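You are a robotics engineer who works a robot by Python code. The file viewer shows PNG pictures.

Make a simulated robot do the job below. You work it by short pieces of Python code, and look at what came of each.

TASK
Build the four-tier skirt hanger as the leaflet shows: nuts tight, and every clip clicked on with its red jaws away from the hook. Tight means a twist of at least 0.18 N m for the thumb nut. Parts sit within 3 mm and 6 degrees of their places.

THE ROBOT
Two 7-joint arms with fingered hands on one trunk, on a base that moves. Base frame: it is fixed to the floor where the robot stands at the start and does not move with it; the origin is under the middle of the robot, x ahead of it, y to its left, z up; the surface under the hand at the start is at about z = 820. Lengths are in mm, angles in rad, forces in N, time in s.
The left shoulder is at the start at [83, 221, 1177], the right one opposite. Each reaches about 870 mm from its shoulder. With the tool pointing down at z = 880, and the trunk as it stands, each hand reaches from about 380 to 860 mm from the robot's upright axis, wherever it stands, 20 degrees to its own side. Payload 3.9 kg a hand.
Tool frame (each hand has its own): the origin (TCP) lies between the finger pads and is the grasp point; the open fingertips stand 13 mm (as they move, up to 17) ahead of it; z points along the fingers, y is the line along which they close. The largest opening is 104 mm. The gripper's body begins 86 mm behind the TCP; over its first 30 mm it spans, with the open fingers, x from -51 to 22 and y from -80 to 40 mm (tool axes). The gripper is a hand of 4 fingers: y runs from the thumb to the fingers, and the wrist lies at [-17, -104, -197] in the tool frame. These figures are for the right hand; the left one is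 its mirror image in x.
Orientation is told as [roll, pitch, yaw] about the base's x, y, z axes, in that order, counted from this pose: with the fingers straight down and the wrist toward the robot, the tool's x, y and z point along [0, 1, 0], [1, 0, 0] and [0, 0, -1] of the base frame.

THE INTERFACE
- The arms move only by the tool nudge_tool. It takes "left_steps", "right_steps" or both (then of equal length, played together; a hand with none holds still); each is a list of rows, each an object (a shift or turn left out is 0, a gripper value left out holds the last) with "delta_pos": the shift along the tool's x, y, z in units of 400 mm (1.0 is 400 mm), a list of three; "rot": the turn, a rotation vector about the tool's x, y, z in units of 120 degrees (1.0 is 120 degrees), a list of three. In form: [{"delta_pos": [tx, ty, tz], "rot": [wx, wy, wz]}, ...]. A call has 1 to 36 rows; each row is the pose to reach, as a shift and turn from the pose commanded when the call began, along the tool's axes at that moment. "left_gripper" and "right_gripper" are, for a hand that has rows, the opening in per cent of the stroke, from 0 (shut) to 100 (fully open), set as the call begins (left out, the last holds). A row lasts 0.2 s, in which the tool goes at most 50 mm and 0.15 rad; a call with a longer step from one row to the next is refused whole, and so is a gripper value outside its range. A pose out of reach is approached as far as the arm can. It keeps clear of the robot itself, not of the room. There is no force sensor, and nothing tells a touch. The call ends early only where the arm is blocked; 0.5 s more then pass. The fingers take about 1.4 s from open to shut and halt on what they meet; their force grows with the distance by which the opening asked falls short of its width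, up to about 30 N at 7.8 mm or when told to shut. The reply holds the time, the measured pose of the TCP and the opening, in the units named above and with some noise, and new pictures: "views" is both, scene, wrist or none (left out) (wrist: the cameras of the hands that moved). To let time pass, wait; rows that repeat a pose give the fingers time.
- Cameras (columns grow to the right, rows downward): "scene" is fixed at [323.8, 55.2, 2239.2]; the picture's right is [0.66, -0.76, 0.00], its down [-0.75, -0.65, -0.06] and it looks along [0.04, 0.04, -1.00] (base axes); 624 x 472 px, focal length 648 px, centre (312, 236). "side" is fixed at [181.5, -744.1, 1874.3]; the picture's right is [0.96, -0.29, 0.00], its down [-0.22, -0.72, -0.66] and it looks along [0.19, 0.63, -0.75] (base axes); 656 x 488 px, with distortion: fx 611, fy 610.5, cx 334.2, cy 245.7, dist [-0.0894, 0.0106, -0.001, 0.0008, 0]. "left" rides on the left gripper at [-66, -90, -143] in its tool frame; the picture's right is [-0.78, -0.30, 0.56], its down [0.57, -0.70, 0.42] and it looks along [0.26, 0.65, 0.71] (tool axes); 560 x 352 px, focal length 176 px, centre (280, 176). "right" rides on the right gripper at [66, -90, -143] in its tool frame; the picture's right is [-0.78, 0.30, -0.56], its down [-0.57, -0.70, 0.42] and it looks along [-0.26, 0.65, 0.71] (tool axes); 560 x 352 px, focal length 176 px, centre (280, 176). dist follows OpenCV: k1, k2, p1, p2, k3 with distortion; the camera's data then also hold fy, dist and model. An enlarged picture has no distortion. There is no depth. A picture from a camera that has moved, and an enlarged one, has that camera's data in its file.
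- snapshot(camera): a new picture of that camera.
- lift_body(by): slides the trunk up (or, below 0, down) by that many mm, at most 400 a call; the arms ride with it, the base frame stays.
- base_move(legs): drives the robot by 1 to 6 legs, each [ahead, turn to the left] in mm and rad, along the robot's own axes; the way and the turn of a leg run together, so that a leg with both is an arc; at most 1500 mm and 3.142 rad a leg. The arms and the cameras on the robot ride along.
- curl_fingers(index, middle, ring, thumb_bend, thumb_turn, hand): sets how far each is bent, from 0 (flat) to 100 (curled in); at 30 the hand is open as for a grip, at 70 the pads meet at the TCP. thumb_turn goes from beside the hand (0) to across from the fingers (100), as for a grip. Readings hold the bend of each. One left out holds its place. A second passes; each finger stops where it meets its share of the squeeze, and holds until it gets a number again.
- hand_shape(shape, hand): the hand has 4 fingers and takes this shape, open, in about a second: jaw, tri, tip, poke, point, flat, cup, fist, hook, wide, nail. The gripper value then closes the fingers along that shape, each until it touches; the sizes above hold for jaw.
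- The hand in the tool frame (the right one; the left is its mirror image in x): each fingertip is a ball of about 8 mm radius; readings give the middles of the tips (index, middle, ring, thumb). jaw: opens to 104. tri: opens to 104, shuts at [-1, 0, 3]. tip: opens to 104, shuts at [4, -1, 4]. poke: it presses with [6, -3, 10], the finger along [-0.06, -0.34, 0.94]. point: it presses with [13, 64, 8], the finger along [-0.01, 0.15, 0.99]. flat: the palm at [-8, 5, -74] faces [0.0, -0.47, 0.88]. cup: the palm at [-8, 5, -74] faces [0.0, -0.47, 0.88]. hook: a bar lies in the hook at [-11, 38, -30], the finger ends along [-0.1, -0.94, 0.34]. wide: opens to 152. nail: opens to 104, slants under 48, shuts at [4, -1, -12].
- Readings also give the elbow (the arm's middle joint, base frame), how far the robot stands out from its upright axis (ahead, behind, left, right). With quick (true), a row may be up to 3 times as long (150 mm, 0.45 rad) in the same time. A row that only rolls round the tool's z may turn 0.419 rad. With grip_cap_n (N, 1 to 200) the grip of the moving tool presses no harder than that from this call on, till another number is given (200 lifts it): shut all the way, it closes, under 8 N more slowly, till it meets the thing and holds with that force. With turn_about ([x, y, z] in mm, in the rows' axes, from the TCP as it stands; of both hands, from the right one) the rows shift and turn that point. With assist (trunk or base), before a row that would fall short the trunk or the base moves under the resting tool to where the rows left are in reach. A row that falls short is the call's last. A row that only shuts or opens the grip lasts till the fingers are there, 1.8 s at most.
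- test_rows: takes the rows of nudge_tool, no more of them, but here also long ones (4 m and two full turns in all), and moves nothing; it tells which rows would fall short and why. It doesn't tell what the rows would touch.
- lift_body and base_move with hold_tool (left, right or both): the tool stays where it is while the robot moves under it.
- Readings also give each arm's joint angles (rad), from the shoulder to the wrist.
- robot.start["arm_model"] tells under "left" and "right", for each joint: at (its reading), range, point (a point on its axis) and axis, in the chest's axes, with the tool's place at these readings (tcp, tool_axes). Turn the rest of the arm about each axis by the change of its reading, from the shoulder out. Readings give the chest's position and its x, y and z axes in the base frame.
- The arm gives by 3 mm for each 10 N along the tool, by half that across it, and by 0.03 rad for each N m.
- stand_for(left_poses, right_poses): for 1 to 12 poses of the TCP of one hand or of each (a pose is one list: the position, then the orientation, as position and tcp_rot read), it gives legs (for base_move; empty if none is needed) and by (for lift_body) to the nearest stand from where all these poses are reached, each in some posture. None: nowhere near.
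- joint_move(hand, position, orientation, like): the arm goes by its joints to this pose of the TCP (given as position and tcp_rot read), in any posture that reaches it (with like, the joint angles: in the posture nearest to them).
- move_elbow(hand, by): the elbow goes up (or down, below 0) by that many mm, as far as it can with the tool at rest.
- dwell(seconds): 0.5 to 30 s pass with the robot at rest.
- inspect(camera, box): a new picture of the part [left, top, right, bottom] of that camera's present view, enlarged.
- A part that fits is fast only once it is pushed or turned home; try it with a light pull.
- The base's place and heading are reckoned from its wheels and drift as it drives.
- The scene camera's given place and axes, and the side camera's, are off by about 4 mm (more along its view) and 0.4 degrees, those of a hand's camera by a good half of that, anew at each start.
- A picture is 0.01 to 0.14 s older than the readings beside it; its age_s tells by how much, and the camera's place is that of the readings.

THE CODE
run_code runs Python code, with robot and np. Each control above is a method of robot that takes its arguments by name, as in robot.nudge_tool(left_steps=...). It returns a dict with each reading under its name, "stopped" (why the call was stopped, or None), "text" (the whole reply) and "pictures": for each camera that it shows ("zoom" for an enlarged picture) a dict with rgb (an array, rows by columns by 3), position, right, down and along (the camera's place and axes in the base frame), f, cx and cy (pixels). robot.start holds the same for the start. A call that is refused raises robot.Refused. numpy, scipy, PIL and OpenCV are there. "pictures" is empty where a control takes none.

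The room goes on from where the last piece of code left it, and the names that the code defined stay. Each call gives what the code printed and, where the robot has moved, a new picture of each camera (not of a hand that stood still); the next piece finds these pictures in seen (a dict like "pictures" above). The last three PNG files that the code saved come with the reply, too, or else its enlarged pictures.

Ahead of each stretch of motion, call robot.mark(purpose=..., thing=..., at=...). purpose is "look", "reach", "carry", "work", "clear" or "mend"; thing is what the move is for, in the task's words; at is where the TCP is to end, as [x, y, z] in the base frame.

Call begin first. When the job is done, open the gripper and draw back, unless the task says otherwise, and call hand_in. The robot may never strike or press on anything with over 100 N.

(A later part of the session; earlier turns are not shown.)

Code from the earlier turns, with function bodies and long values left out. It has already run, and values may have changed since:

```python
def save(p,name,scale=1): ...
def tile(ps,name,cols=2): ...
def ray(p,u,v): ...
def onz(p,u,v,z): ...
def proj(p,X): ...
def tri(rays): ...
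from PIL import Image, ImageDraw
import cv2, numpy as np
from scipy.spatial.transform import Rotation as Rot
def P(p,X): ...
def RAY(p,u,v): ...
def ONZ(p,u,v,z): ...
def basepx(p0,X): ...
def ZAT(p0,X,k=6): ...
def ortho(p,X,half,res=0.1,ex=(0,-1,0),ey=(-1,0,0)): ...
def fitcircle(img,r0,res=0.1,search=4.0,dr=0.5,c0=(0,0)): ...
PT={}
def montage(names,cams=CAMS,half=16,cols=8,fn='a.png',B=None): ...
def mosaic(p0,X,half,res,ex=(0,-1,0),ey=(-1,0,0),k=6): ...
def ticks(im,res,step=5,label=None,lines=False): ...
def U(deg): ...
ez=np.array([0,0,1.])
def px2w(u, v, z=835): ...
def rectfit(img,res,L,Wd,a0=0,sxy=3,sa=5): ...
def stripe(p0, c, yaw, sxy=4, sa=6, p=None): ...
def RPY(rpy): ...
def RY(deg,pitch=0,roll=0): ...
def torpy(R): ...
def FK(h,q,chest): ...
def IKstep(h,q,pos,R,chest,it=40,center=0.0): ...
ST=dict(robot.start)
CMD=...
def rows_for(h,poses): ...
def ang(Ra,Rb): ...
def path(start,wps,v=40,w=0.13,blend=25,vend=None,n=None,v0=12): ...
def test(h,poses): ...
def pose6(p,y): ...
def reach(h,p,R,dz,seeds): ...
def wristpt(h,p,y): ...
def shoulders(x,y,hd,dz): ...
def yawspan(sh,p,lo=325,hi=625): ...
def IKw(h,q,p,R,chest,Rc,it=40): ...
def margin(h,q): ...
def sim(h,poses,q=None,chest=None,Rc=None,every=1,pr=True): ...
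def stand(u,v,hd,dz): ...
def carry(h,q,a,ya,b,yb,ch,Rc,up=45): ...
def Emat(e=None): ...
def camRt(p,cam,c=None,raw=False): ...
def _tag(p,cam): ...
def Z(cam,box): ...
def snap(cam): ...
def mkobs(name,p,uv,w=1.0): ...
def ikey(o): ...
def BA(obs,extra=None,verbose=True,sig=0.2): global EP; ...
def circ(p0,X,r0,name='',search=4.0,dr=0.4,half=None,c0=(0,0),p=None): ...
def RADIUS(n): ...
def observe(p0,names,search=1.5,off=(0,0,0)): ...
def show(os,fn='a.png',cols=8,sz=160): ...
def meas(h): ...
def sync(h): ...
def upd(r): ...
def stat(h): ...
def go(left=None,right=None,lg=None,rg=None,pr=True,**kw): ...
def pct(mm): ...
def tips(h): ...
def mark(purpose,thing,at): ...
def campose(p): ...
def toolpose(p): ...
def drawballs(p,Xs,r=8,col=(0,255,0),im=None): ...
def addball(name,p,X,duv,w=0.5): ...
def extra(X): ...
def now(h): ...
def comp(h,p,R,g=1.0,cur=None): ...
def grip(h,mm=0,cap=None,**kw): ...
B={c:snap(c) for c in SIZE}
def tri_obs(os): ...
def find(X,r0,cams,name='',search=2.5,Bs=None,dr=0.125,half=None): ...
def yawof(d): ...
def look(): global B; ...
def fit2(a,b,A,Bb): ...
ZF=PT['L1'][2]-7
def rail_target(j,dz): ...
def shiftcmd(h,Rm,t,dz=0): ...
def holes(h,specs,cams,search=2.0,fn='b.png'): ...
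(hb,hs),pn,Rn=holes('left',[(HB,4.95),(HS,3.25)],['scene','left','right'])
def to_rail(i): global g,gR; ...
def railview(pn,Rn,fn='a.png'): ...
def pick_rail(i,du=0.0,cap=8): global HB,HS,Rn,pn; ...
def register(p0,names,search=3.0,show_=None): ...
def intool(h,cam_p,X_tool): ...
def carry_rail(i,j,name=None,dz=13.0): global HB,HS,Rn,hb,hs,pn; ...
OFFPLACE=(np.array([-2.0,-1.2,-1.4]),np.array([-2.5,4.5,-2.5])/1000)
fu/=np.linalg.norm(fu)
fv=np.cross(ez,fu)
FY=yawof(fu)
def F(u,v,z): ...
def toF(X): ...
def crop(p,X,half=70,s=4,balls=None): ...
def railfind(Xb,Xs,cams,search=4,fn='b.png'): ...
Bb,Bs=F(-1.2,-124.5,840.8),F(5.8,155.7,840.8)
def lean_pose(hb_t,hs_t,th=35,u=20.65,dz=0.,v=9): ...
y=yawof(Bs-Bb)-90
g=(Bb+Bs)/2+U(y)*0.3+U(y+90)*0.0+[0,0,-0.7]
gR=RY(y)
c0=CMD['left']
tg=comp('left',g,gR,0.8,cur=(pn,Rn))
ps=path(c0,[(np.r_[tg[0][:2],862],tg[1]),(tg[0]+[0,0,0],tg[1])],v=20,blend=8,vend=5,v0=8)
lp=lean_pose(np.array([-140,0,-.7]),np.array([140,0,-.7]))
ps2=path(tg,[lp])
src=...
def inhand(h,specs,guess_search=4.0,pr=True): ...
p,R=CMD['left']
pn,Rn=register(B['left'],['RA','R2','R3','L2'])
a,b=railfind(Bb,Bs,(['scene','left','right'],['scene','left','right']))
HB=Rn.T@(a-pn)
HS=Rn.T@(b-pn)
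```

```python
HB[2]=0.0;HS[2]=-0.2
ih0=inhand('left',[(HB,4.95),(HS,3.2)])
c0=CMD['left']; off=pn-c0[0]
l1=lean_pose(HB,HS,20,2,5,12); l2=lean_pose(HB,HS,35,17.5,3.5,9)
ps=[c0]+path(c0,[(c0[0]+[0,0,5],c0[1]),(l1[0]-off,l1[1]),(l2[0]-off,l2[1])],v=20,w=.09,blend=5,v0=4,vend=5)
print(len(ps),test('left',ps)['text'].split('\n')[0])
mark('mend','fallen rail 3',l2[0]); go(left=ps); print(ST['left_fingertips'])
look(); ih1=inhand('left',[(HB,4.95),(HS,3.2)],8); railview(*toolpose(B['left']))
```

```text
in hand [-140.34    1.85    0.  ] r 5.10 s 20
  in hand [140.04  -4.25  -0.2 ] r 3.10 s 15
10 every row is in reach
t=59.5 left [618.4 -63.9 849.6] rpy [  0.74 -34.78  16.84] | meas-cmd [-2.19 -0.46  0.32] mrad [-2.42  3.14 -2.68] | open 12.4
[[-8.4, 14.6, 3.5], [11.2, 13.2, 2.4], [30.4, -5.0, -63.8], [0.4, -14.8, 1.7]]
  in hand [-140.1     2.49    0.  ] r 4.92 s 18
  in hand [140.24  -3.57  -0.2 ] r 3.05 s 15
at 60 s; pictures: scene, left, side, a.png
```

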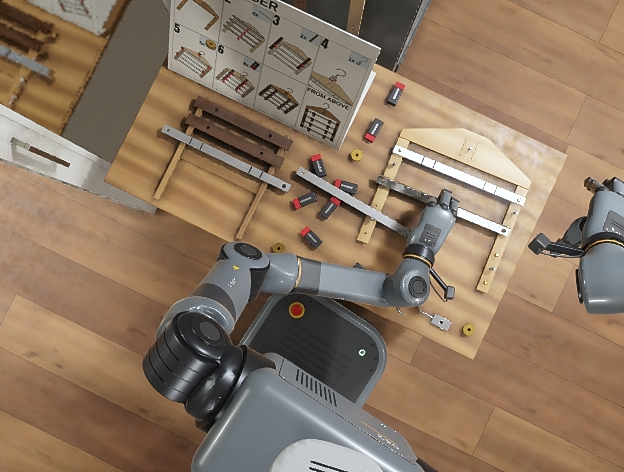

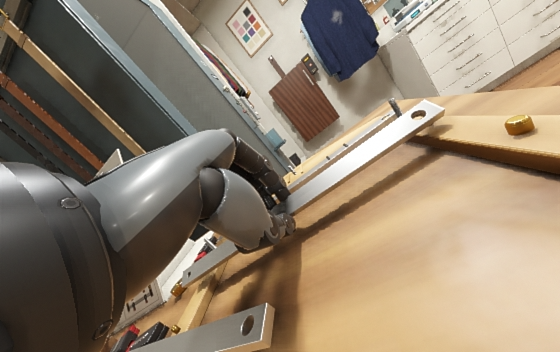

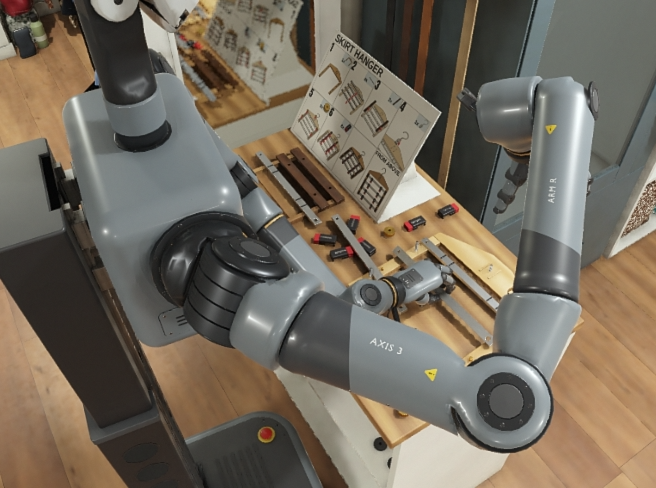

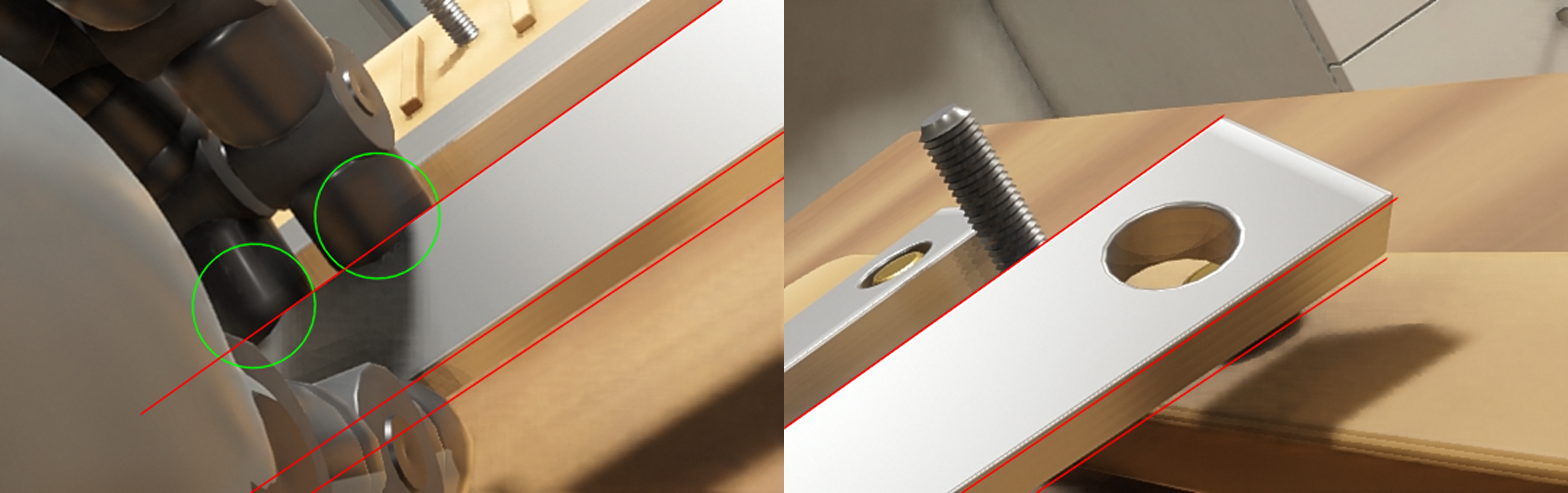

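```python
src='''
def hole3d(X,r0,Rpl,cams,search=4.,name=''):
    """hole on a tilted face (axes Rpl[:,0], Rpl[:,1]) seen by several cameras"""
    os=[]
    for c in cams:
        p=ZAT(B[c],X)
        if p is None: continue
        im=ortho(p,X,12,0.12,-Rpl[:,0],-Rpl[:,1]); s,ox,oy,r=fitcircle(im,r0,0.12,search,0.15)
        Y=X-Rpl[:,0]*ox-Rpl[:,1]*oy; o=mkobs(name,p,P(p,Y)); v=im.copy()
        cv2.circle(v,(int(round((100+ox/.12)*16)),int(round((100+oy/.12)*16))),int(r/.12*16),(0,255,0),1,cv2.LINE_AA,4); cv2.putText(v,name+' '+c,(2,12),0,0.42,(0,0,255),1,cv2.LINE_AA)
        o.update(Y=Y,im=v,s=s,r=r); os.append(o)
    return os
'''
open('lib16.py','w').write(src); exec(src)
pn,Rn=register(B['left'],['R3','RA','H'],show_='a.png'); print(pn,toF(pn),np.degrees(torpy(Rn)))
ob=hole3d(pn+Rn@ih1[0],4.95,Rn,['scene','left','right'],4,'big'); os_=hole3d(pn+Rn@ih1[1],3.2,Rn,['scene','left','right'],4,'small'); show(ob+os_,'b.png',6,180)
for os,X in((ob,ih1[0]),(os_,ih1[1])):
    Y,e=tri_obs(os); print(toF(Y),np.round(e,2),'pred',toF(pn+Rn@X),'piv',toF(pn+Rn@(X+[0,-9,8])))
```

```text
reg [0.03 0.06 0.14] [-0.65  0.32 -0.66] res [0.21 0.5  0.11]
[618.12 -64.65 851.07] [ 20.27   9.32 851.07] [  0.79 -34.85  16.83]
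[  20.33 -130.96  850.39] [0.39 0.36 0.71] pred [  19.38 -130.8   850.91] piv [  16.57 -130.61  839.2 ]
[ 20.12 149.44 850.88] [0.56 0.19 0.67] pred [ 20.16 149.6  850.79] piv [ 17.35 149.79 839.08]
at 60 s; pictures: a.png, b.png
```

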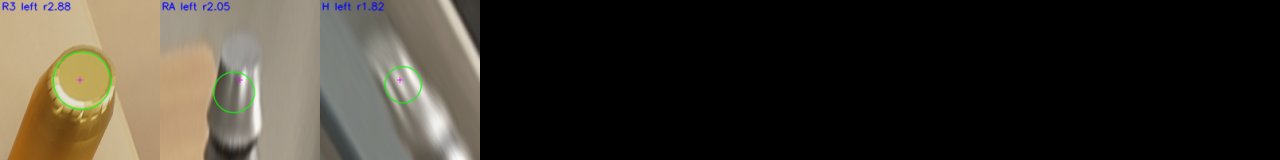

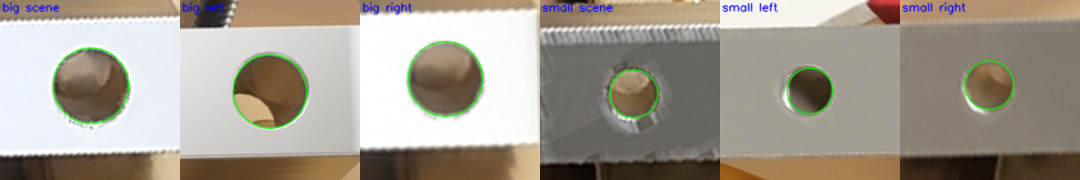

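```python
piv=pn+Rn@((ih1[0]+ih1[1])/2+[0,-9,8])
Rm=Rot.from_rotvec(fv*np.radians(-3)).as_matrix(); t=piv-Rm@piv+fu*2.7+[0,0,-5.7]
tg=shiftcmd('left',Rm,t)
go(left=path(CMD['left'],[tg],v=4,w=.03,v0=3,vend=2))
look(); pn,Rn=now('left'); print(toF(pn+Rn@(ih1[0]+[0,-9,8])),toF(pn+Rn@(ih1[1]+[0,-9,8])))
ob=hole3d(pn+Rn@ih1[0],4.95,Rn,['scene','left'],4,'big'); os_=hole3d(pn+Rn@ih1[1],3.2,Rn,['scene','left'],4,'small')
for os in(ob,os_):
    Y,e=tri_obs(os); print(toF(Y),np.round(e,2),'piv',toF(Y+Rn@[0,-9,8]))
tile([ZAT(B['left'],pn+Rn@ih1[0]),ZAT(B['left'],pn+Rn@ih1[1]),ZAT(B['side'],pn),ZAT(B['left'],pn)],'a.png')
```

```text
t=60.5 left [620.7 -64.2 843.1] rpy [  1.09 -37.7   16.62] | meas-cmd [-1.94 -1.45 -0.79] mrad [ 0.44  5.41 -3.1 ] | open 12.5
[  19.71 -130.41  831.17] [ 20.56 149.99 832.08]
[  22.04 -130.99  844.03] [0.37 0.37] piv [  19.83 -130.76  832.2 ]
[ 23.15 149.47 844.25] [0.24 0.24] piv [ 20.93 149.71 832.41]
at 60 s; pictures: scene, left, side, a.png
```

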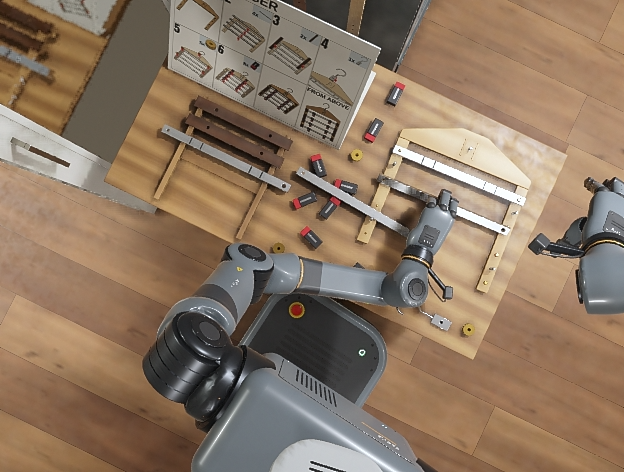

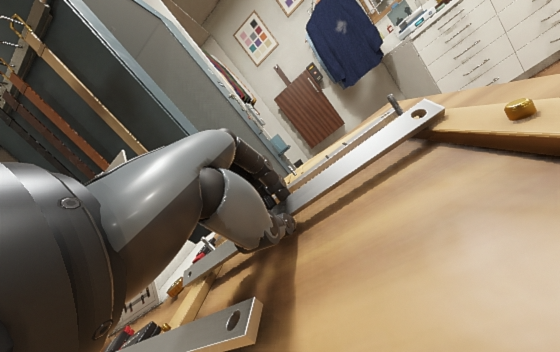

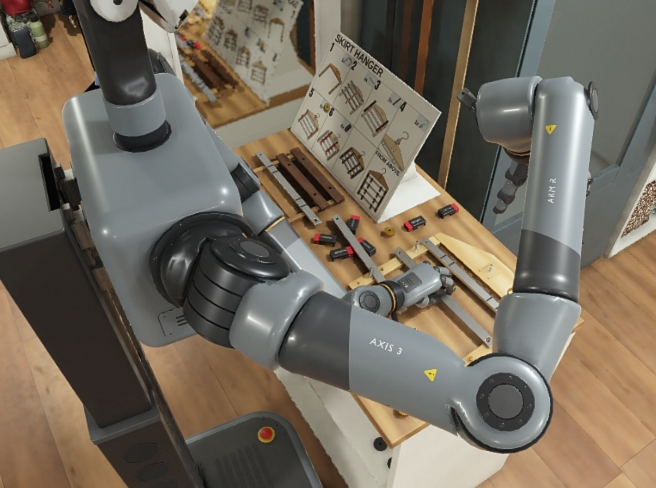

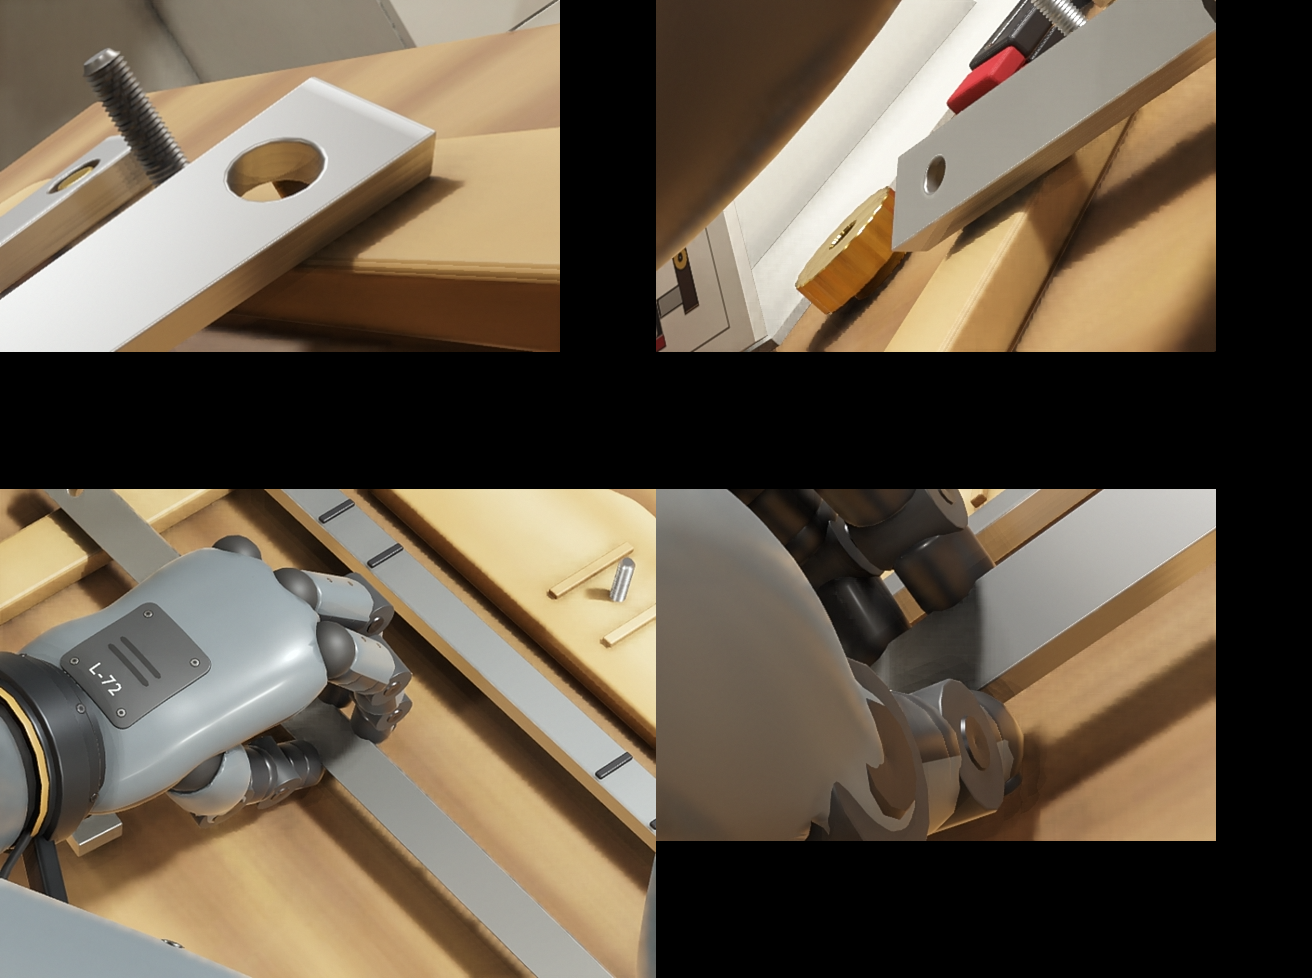

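```python
p,R=CMD['left']
go(left=[(p+R[:,1]*1.0,R)]*3,lg=pct(23.5)); print(ST['left_fingertips'])
look(); tile([ZAT(B['left'],pn+Rn@ih1[0]),ZAT(B['left'],pn+Rn@ih1[1]),ZAT(B['side'],pn),ZAT(B['left'],pn)],'a.png')
```

```text
t=61.5 left [622.3 -63.3 844. ] rpy [  1.2  -37.64  16.56] | meas-cmd [-1.09 -0.78 -0.5 ] mrad [ 1.67  6.82 -2.87] | open 23.5
[[-8.1, 18.2, 4.1], [10.9, 18.4, 3.5], [30.3, -6.6, -62.8], [0.5, -19.3, 1.0]]
at 61 s; pictures: scene, left, side, a.png
```

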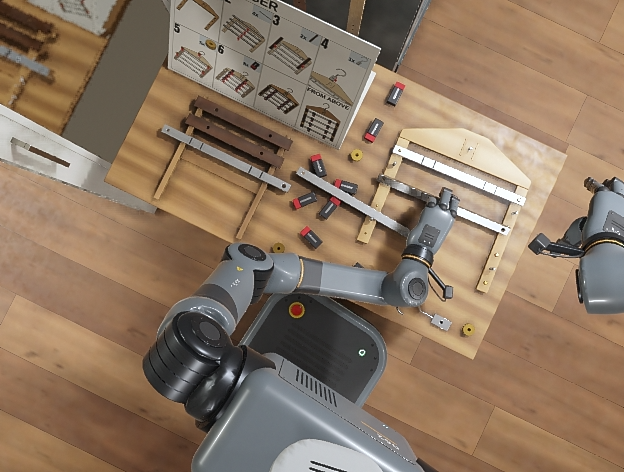

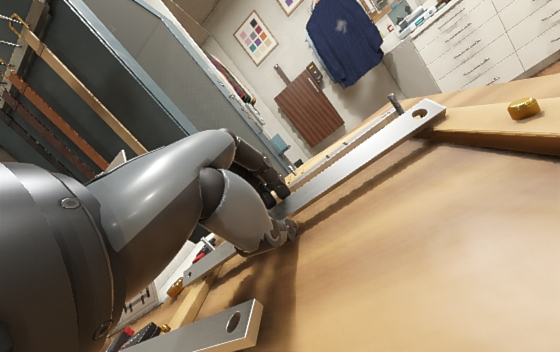

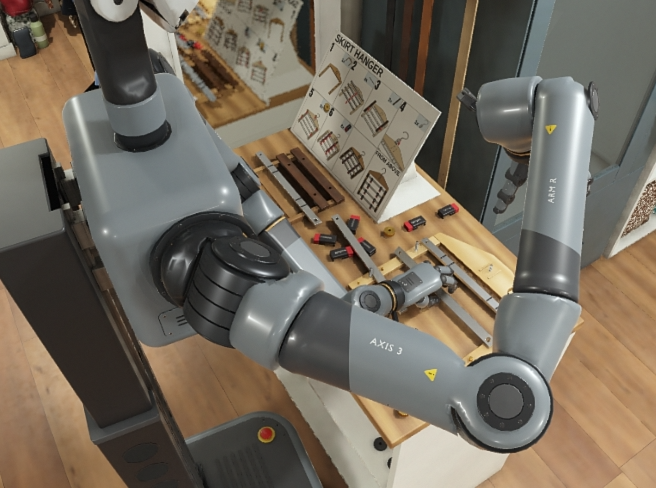

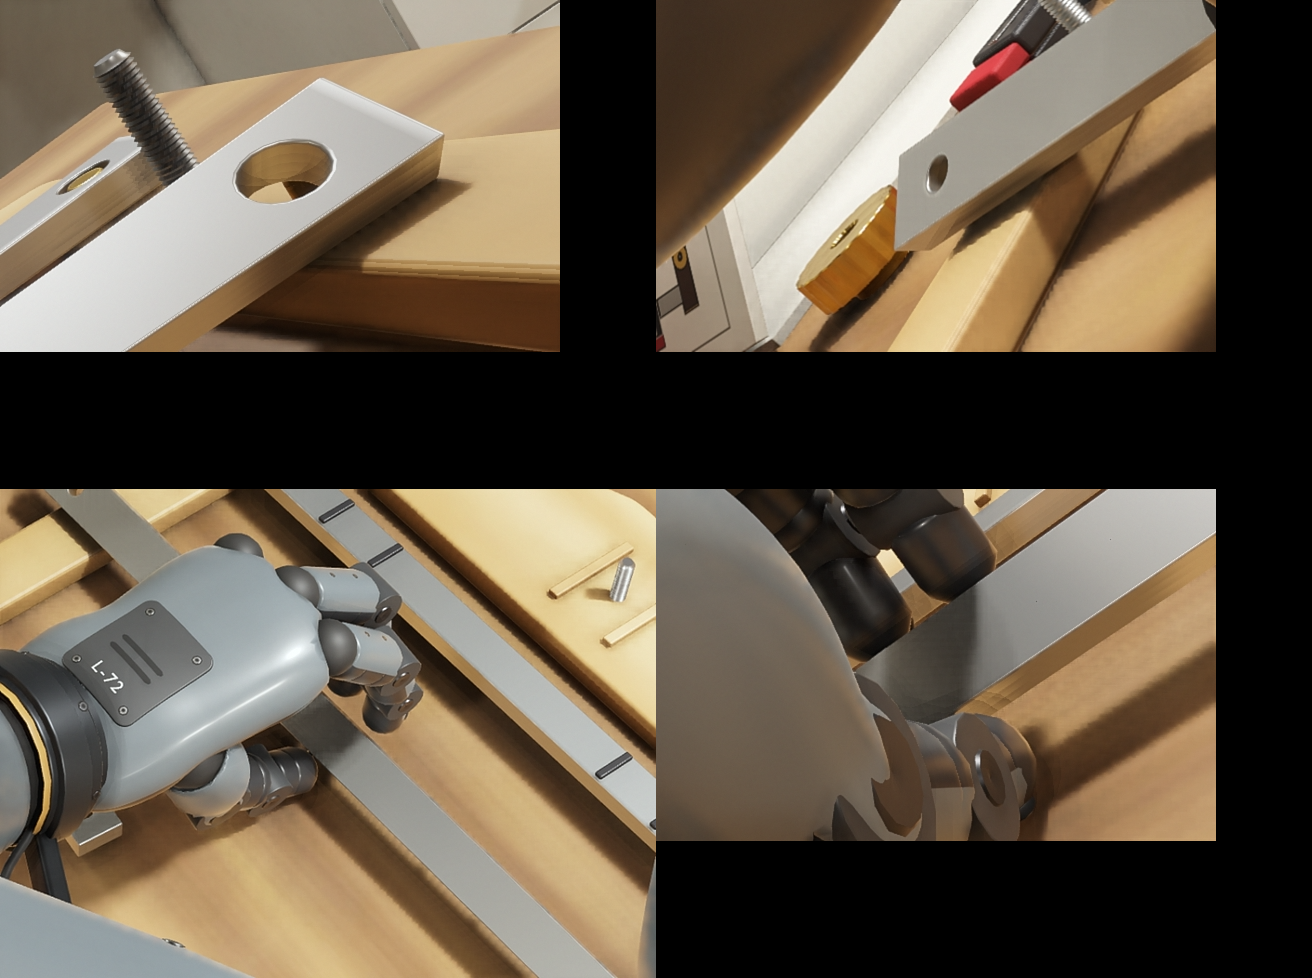

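```python
def flip_prepare():
    global pn,Rn
    p,R=CMD['left']; off=now('left')[0]-p
    up=(F(14,8,ZF+36)-off,RY(FY,-8))
    go(left=path(CMD['left'],[(p-R[:,2]*15,R),up],v=25,w=.13,blend=5,v0=6))
    pre=(F(20+26-32,8,ZF+8.5)-off,RY(FY))
    go(left=[(F(14,8,ZF+36)-off,RY(FY,-2)),(F(14,8,ZF+32)-off,RY(FY)),(F(14,8,ZF+24)-off,RY(FY))],lg=pct(48)); print(ST['left_fingertips'])
flip_prepare()
look(); pn,Rn=register(B['left'],['R3','RA','RB']); print(toF(pn),[toF(x) for x in pn+np.array(ST['left_fingertips'])@Rn.T])
Rl=RY(FY,-35)
ob=hole3d(F(22,-131,844),4.95,Rl,['scene','left'],4,'big'); os_=hole3d(F(23,149.5,844),3.2,Rl,['scene','left'],4,'small'); show(ob+os_,'b.png',4,180)
for os in(ob,os_):
    Y,e=tri_obs(os); print(toF(Y),np.round(e,2),'piv',toF(Y+Rl@[0,-9,8]))
```

```text
t=63.3 left [613.2 -68.1 868.3] rpy [-0.06 -7.85 18.16] | meas-cmd [-1.02 -1.07 -0.95] mrad [-1.77  2.18 -5.72] | open 23.7
t=64.4 left [612.2 -67.9 856.1] rpy [ 0.23 -0.11 18.22] | meas-cmd [-2.02 -0.87 -1.15] mrad [ 4.43 -0.64 -4.58] | open 46.3
[[-9.9, 31.1, 4.1], [11.2, 32.0, 5.0], [29.6, -6.5, -54.6], [1.5, -33.1, 3.1]]
 reg [ 0.22 -0.65 -0.25] [ 0.05  0.68 -0.33] res [0.16 0.1 ]
[ 14.13   8.62 856.14] [array([ 45.2 ,  -1.37, 852.08]), array([ 46.18,  19.72, 851.26]), array([  7.6 ,  38.04, 910.84]), array([-18.96,  10.25, 852.97])]
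[  22.18 -130.83  844.2 ] [0.32 0.32] piv [  19.4  -130.83  832.48]
[ 23.75 149.6  843.65] [0.05 0.05] piv [ 20.97 149.6  831.94]
at 64 s; pictures: scene, left, side, b.png
```

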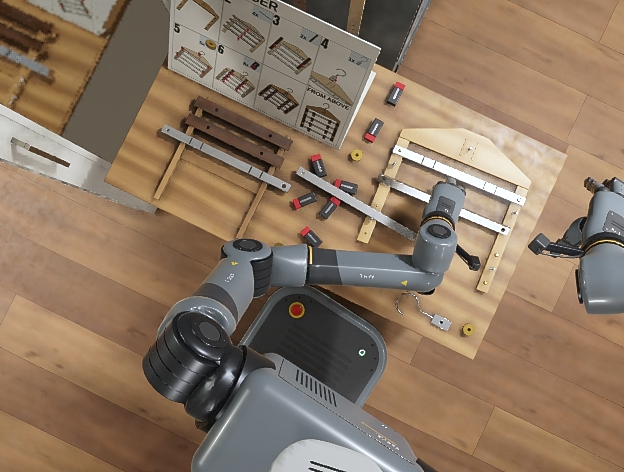

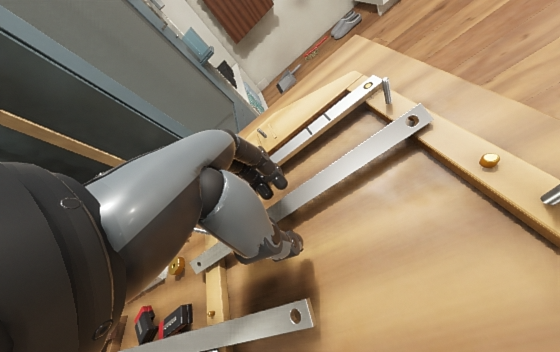

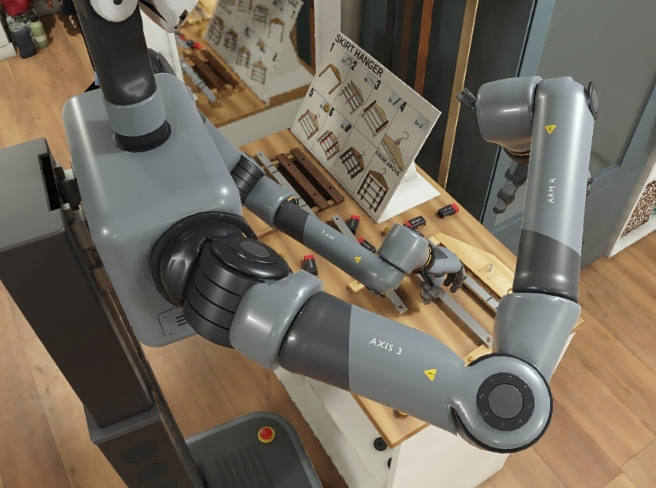

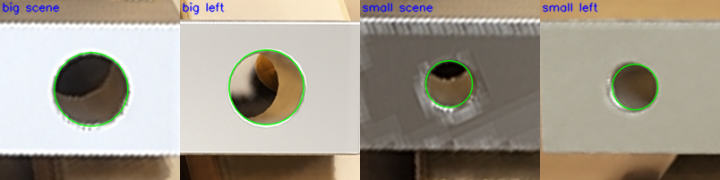

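```python
def flip_sweep(upiv):
    T=pn+np.array(ST['left_fingertips'])@Rn.T; b0=toF((T[0]+T[1])/2); p,R=CMD['left']
    arc=[(-25.3,11),(-25,4.5),(-22.5,2.5),(-18.5,2.6),(-16.3,5.2),(-14.2,8),(-11.6,10.6),(-8.3,12.8),(-5,15.2),(-1.8,17.2),(1.8,18.6),(5.5,19.6),(8.5,22),(9.5,28)]
    go(left=[(p+fu*(upiv-s-b0[0])+ez*(ZF+h-b0[2]),R) for s,h in arc])
mark('mend','fallen rail 3, turn it ribs up',F(-21,8,ZF+32))
flip_sweep(20.2)
look(); im=mosaic(B['scene'],F(-10,70,841),(250,100),0.33,-fv,-fu); Image.fromarray(ticks(im,0.33,10)).save('a.png')
```

```text
t=67.5 left [578.8 -78.1 865.7] rpy [ 0.17 -0.11 18.28] | meas-cmd [-2.23  0.02 -0.66] mrad [ 3.48 -0.95 -3.58] | open 46.5
at 68 s; pictures: scene, left, side, a.png
```

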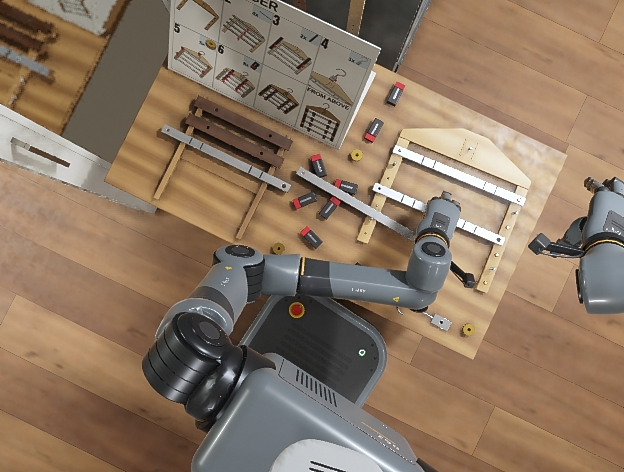

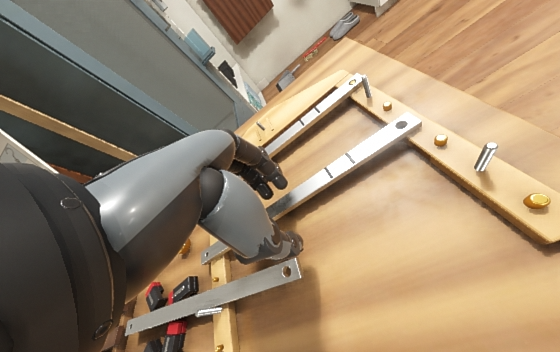

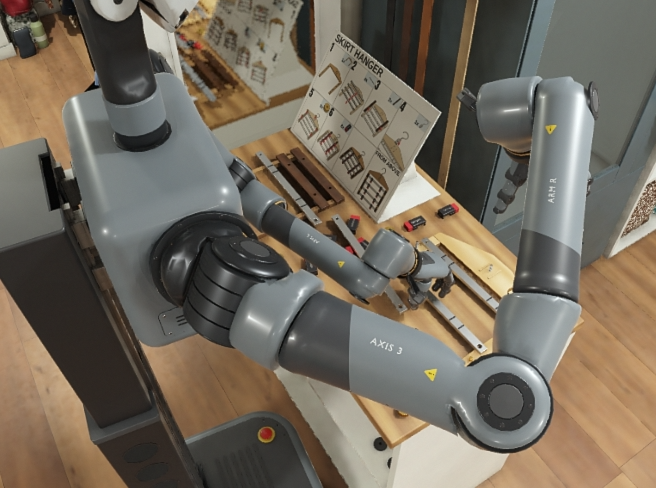

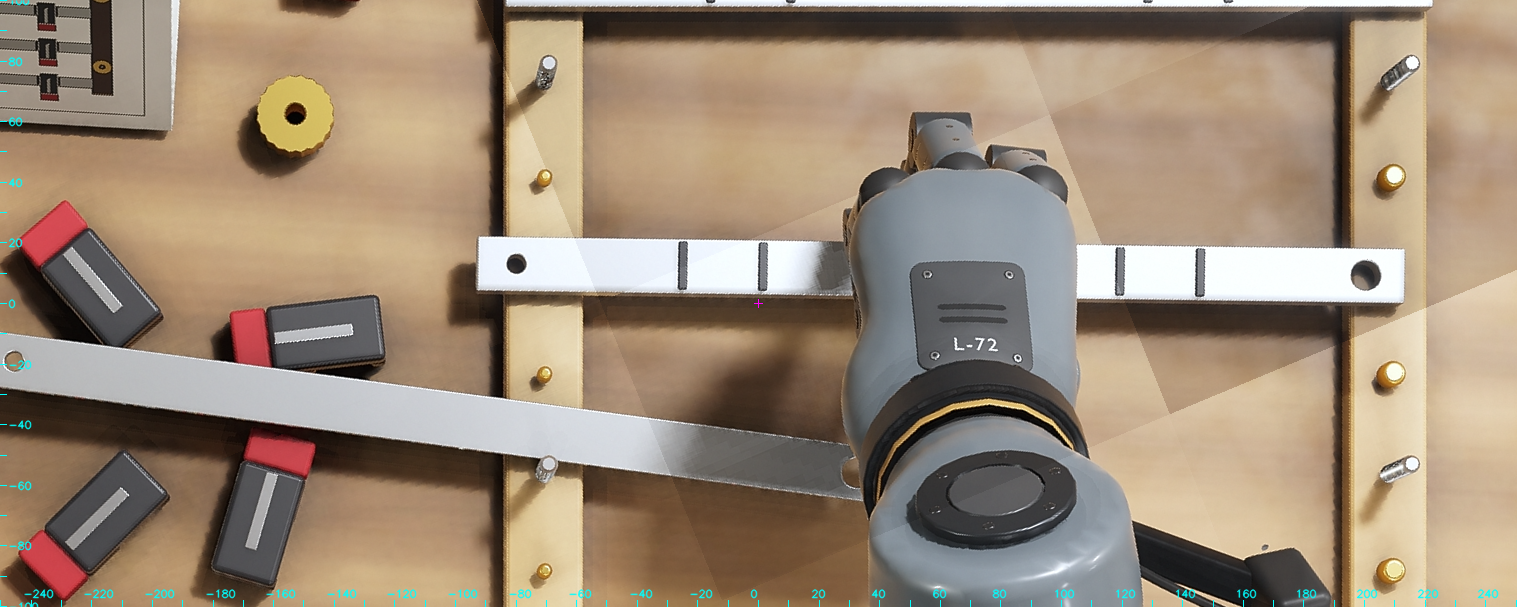

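```python
def pinch_at(g,gR,thing,purpose='reach',opening=28,via=None,regs=None,zhov=24):
    """come down round a bar, return without closing"""
    c0=CMD['left']; tg=comp('left',g,gR,0.9)
    ps=path(c0,(via or [])+[(np.r_[tg[0][:2],g[2]+zhov],tg[1]),tg],v=25 if via is None else 40,blend=8 if via is None else 15,vend=5,v0=8)
    mark(purpose,thing,g); go(left=ps,lg=pct(opening)); print(ST['left_fingertips'],now('left')[0]-g)
def squeeze(h='left',cap=200,n=2):
    a={h:[CMD[h]]*n,('lg' if h=='left' else 'rg'):0}; go(**a,grip_cap_n=cap); print(ST[h+'_fingertips'])
Bb,Bs=railfind(F(-0.5,-131,840.8),F(3.2,149.5,840.8),(['scene'],['scene']))
y=yawof(Bs-Bb)-90; g=(Bb+Bs)/2+U(y)*0.6+[0,0,-2.2]; gR=RY(y)
pinch_at(g,gR,'rail 3')
look(); pn,Rn=register(B['left'],['RA','R2','R3','L2']); print(pn-g)
```

```text
F [  -0.79 -130.48  840.8 ] [0] [18] scene at guess z [  -0.79 -130.48  840.8 ]
  F [  3.06 149.84 840.8 ] [0] [20] scene at guess z [  3.06 149.84 840.8 ]
  length 280.3492461111434
t=68.8 left [601.2 -71.  839.1] rpy [ 0.    0.57 17.76] | meas-cmd [-1.5  -1.03 -0.29] mrad [ 0.57  8.77 -1.68] | open 27.2
[[-9.4, 20.1, 2.5], [10.8, 19.9, 3.1], [29.6, -6.5, -54.6], [0.3, -18.9, 2.4]] [ 0.55 -0.14  0.81]
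 reg [ 0.77 -0.98 -0.23] [-1.03  1.18  1.12] res [0.2  0.15 0.16 0.04]
[ 1.09 -0.46  0.89]
at 69 s; pictures: scene, left, side, b.png
```

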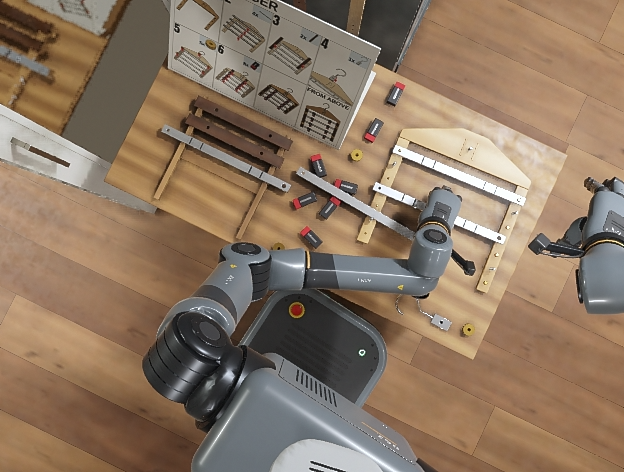

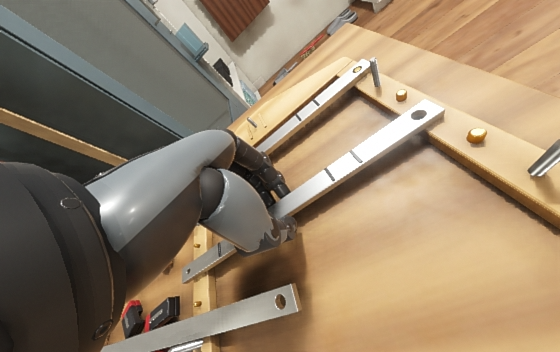

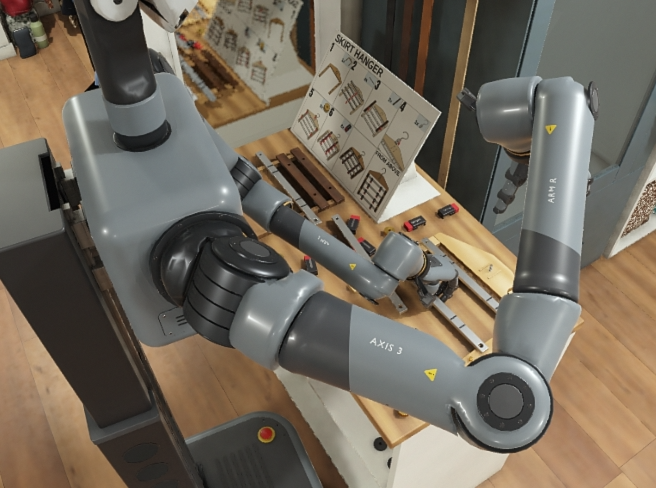

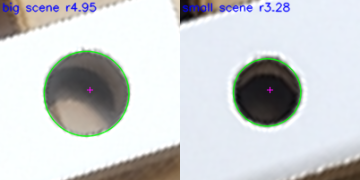

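```python
p,R=CMD['left']; go(left=[(p+[-.4,0,-0.8],R)])
squeeze(n=4)
look(); pn,Rn=register(B['left'],['RA','R2','R3','L2']); print(pn-g)
a,b=railfind(Bb,Bs,(['scene'],['scene']),search=6)
HB=Rn.T@(a-pn); HS=Rn.T@(b-pn); print(HB,HS); ih0=inhand('left',[(HB,4.95),(HS,3.2)]); railview(*toolpose(B['left']))
```

```text
t=69.4 left [601.8 -70.7 836.5] rpy [ 0.    0.57 17.76] | meas-cmd [-0.5  -0.73 -2.09] mrad [ 0.57  8.77 -1.68] | open 26.4
t=71.1 left [601.8 -71.  836.8] rpy [-0.06  0.34 17.76] | meas-cmd [-0.5  -1.03 -1.79] mrad [ 0.84  4.66 -1.67] | open 9.6
[[-7.6, 12.4, 3.4], [11.0, 13.7, 4.4], [29.6, -6.9, -60.5], [1.1, -15.0, 2.5]]
 reg [-0.52 -0.89  0.91] [ 0.27  0.33 -0.53] res [0.46 0.08 0.18 0.26]
[ 0.88 -0.39  0.37]
  F [  -0.82 -130.3   840.8 ] [0] [18] scene at guess z [  -0.82 -130.3   840.8 ]
  F [  4.35 150.04 840.8 ] [0] [22] scene at guess z [  4.35 150.04 840.8 ]
  length 280.394607766875
[-139.36   -1.5    -2.03] [141.03   0.09  -1.62]
  in hand [-139.4    -1.26   -2.03] r 5.10 s 20
  in hand [141.95   0.61  -1.62] r 3.00 s 14
at 71 s; pictures: scene, left, side, b.png, a.png
```

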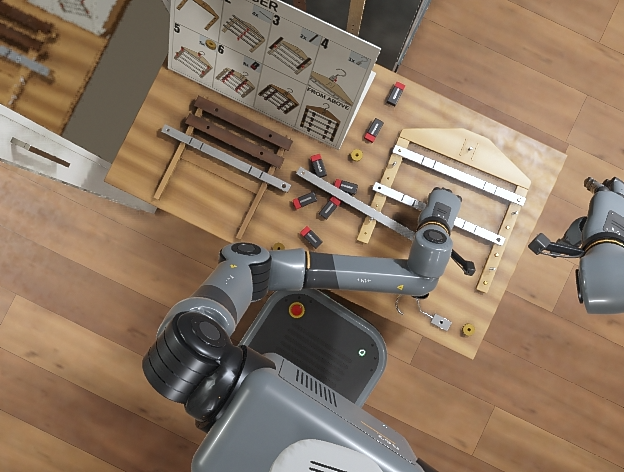

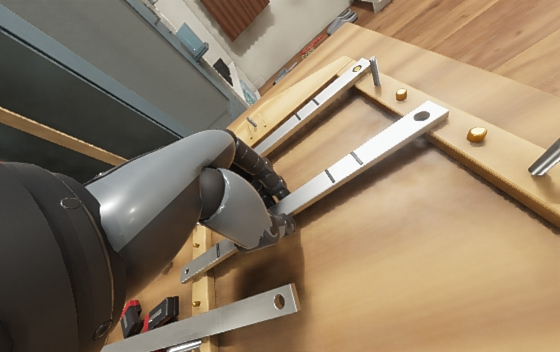

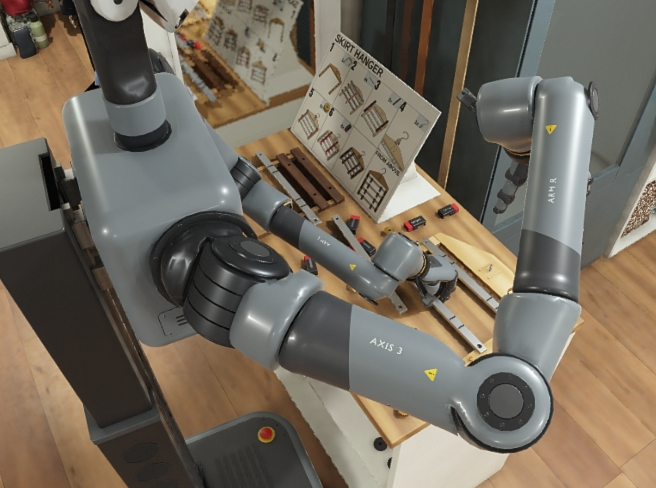

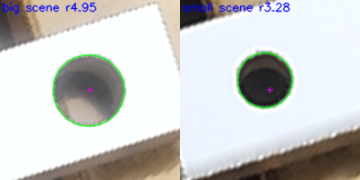

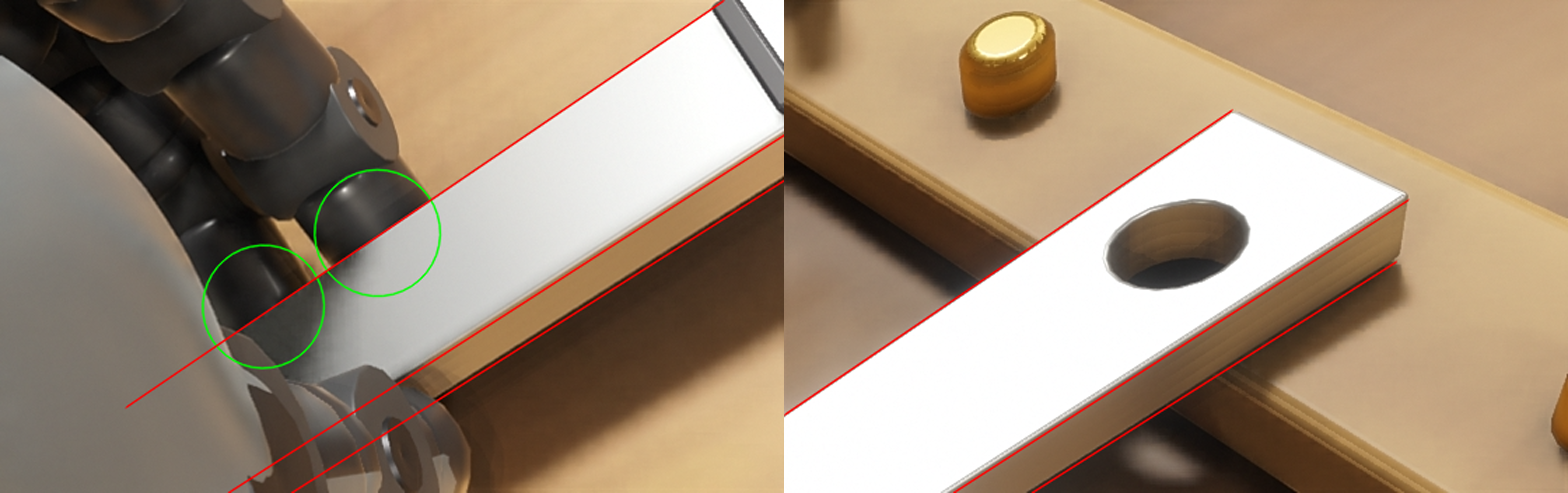

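```python
def carry2(j,thing,dz=12.5,zc=None,mid=None,v=30):
    global HB,HS,pn,Rn,hb,hs,OFFPLACE
    tp,tR=rail_target(j,dz); tp=tp-OFFPLACE[0]; tR=Rot.from_rotvec(-OFFPLACE[1]).as_matrix()@tR
    c0=CMD['left']; zc=zc or 884
    w=[(np.r_[c0[0][:2],zc],c0[1])]+([(np.r_[mid,zc],Rot.from_matrix([c0[1],tR]).mean().as_matrix())] if mid is not None else [])+[(np.r_[tp[:2],zc],tR),(tp,tR)]
    ps=path(c0,w,v=v,blend=12 if zc>870 else 5,vend=6,v0=5)
    print(len(ps),test('left',ps)['text'].split('\n')[0])
    mark('carry',thing,tp-[0,0,dz]); go(left=ps); print(ST['left_fingertips'])
    look(); ih=inhand('left',[(HB,4.95),(HS,3.2)],6)
    (hb,hs),pn,Rn=holes('left',[(ih[0],4.95),(ih[1],3.25)],['scene','left'],4)
    HB=Rn.T@(hb-pn); HS=Rn.T@(hs-pn); print(HB,HS,'err big',hb-PT['R%d'%j],'small',hs-PT['L%d'%j]); railview(*toolpose(B['left']))
OFFPLACE=(np.array([-1.3,-0.8,-0.8]),np.array([0.8,4.5,-2.5])/1000)
carry2(4,'rail 3')
```

```text
8 every row is in reach
t=73.2 left [ 508.4 -111.2  852.7] rpy [ 0.17  0.4  18.85] | meas-cmd [-3.08 -0.57  0.46] mrad [ 1.89  5.99 -3.23] | open 9.6
[[-7.6, 12.4, 3.4], [11.0, 13.7, 4.4], [29.9, -4.7, -63.9], [1.1, -15.0, 2.5]]
  in hand [-137.68   -4.74   -2.03] r 4.92 s 19
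  in hand [146.51   4.09  -1.62] r 3.13 s 15
 hole [ 551.03 -243.82  850.83] tri [ 551.01 -244.    850.83] [0.18 0.18] pred [ 548.31 -243.03  854.47]
 hole [464.47  24.66 857.96] tri [464.62  24.66 857.96] [0.15 0.15] pred [465.05  28.84 855.08]
[-139.31   -2.4     1.6 ] [142.76   2.18  -4.5 ] err big [-2.87 -0.04 11.08] small [-0.14  2.6  18.24]
at 73 s; pictures: scene, left, side, b.png, a.png
```

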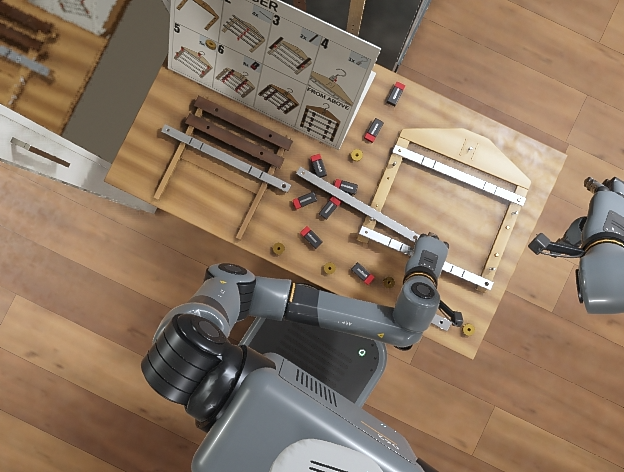

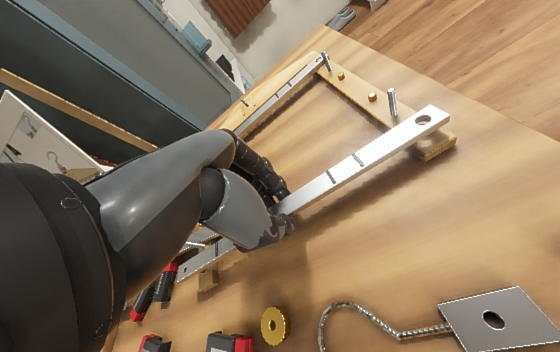

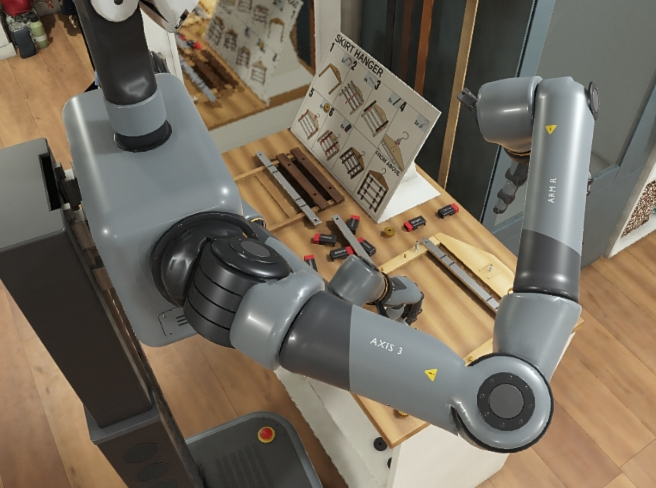

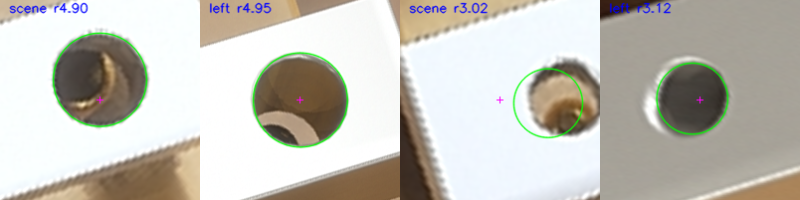

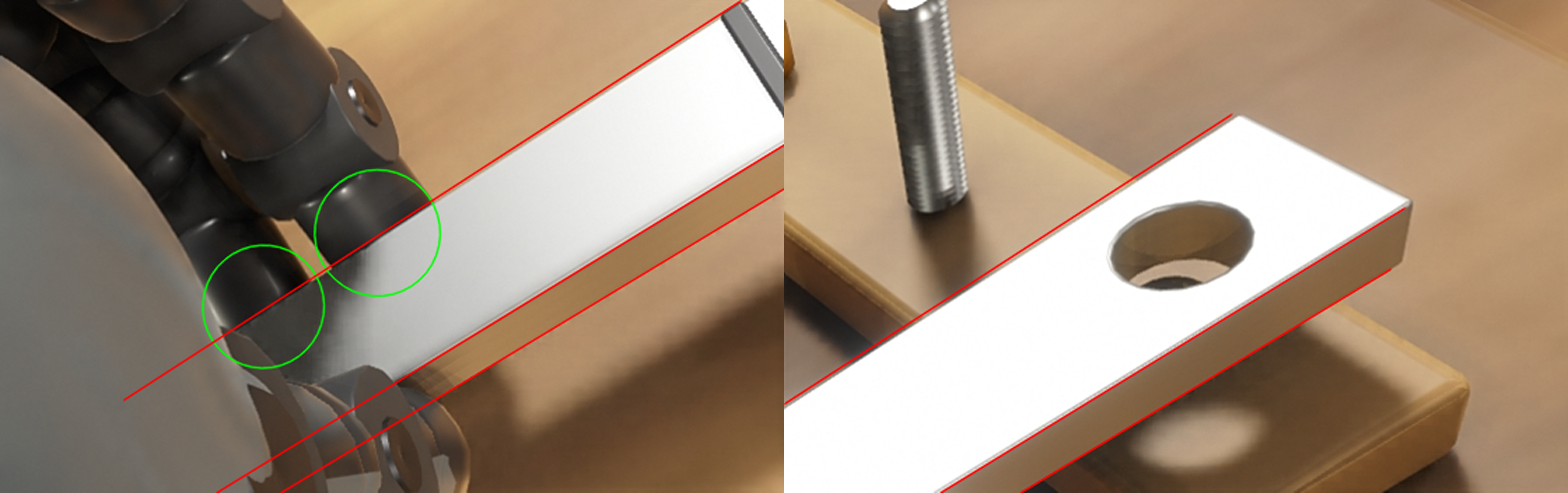

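```python
src='''
def edgefit(p,pts,dirs,span=2.0):
    """for 3D points on an edge with 3D direction across it, the offset (mm along dirs) of the strongest edge"""
    im=cv2.GaussianBlur(np.asarray(p['rgb']).astype(np.float32),(0,0),0.8); s=np.arange(-span,span+1e-6,0.05); out=[]
    X=pts[:,None,:]+s[None,:,None]*dirs; uv=(P(p,X)-.5).astype(np.float32); v=cv2.remap(im,uv[...,0],uv[...,1],1)
    g=np.linalg.norm(np.gradient(v,axis=1),axis=2).mean(0); return s[g.argmax()],s,g
def rollof(h,hb_t,hs_t):
    pc,Rc_=toolpose(B[h]); p=ZAT(B[h],pc+Rc_@hb_t); o=camRt(p,h)[1]
    ax=(hs_t-hb_t)/np.linalg.norm(hs_t-hb_t); w=np.cross([0,0,1.],ax); w/=np.linalg.norm(w); dn=np.cross(ax,w)
    ax,w,dn=Rc_@ax,Rc_@w,Rc_@dn; C=pc+Rc_@hb_t; t=np.linspace(7,20,10)[:,None]*ax
    e1=edgefit(p,C+t+9*w,w)[0]; e2=edgefit(p,C+t-9*w,w)[0]; e3=edgefit(p,C+t-9*w+8*dn,w,2.5)[0]
    d=C-o; k=(d@w)/(d@dn)
    return np.degrees((e1-e2)/18/k),(e1,e2,e3)
def holes2(h,specs,cams,fn='b.png'):
    pn,Rn=now(h); out=[]; allo=[]
    for X,r0 in specs:
        Xw=pn+Rn@X
        for it,search in enumerate((7,1.5)):
            os=find(Xw,r0,cams,'',search); Xw,e=tri_obs(os)
        allo+=os; print(' hole',toF(Xw),np.round(e,2),[round(o['s']) for o in os]); out.append(Xw)
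    show(allo,fn,len(allo),200); return out,pn,Rn
'''
open('lib17.py','w').write(src); exec(src)
(hb,hs),pn,Rn=holes2('left',[(HB,4.95),(HS,3.25)],['scene','left'])
HB=Rn.T@(hb-pn); HS=Rn.T@(hs-pn); print(HB,HS,np.linalg.norm(hb-hs),'err big',hb-PT['R4'],'small',hs-PT['L4']); print(rollof('left',HB,HS))
```

```text
hole [-100.29 -139.46  850.92] [0.19 0.19] [17, 17]
 hole [-97.42 141.23 858.89] [0.04 0.04] [17, 14]
[-139.43   -2.52    1.51] [141.26   1.88  -5.43] 280.81740824588104 err big [-2.95 -0.19 11.17] small [ 0.07  1.09 19.16]
(np.float64(-2.529438995166183), (np.float64(-0.4499999999999986), np.float64(0.0500000000000016), np.float64(0.04999999999999094)))
at 73 s; pictures: b.png
```

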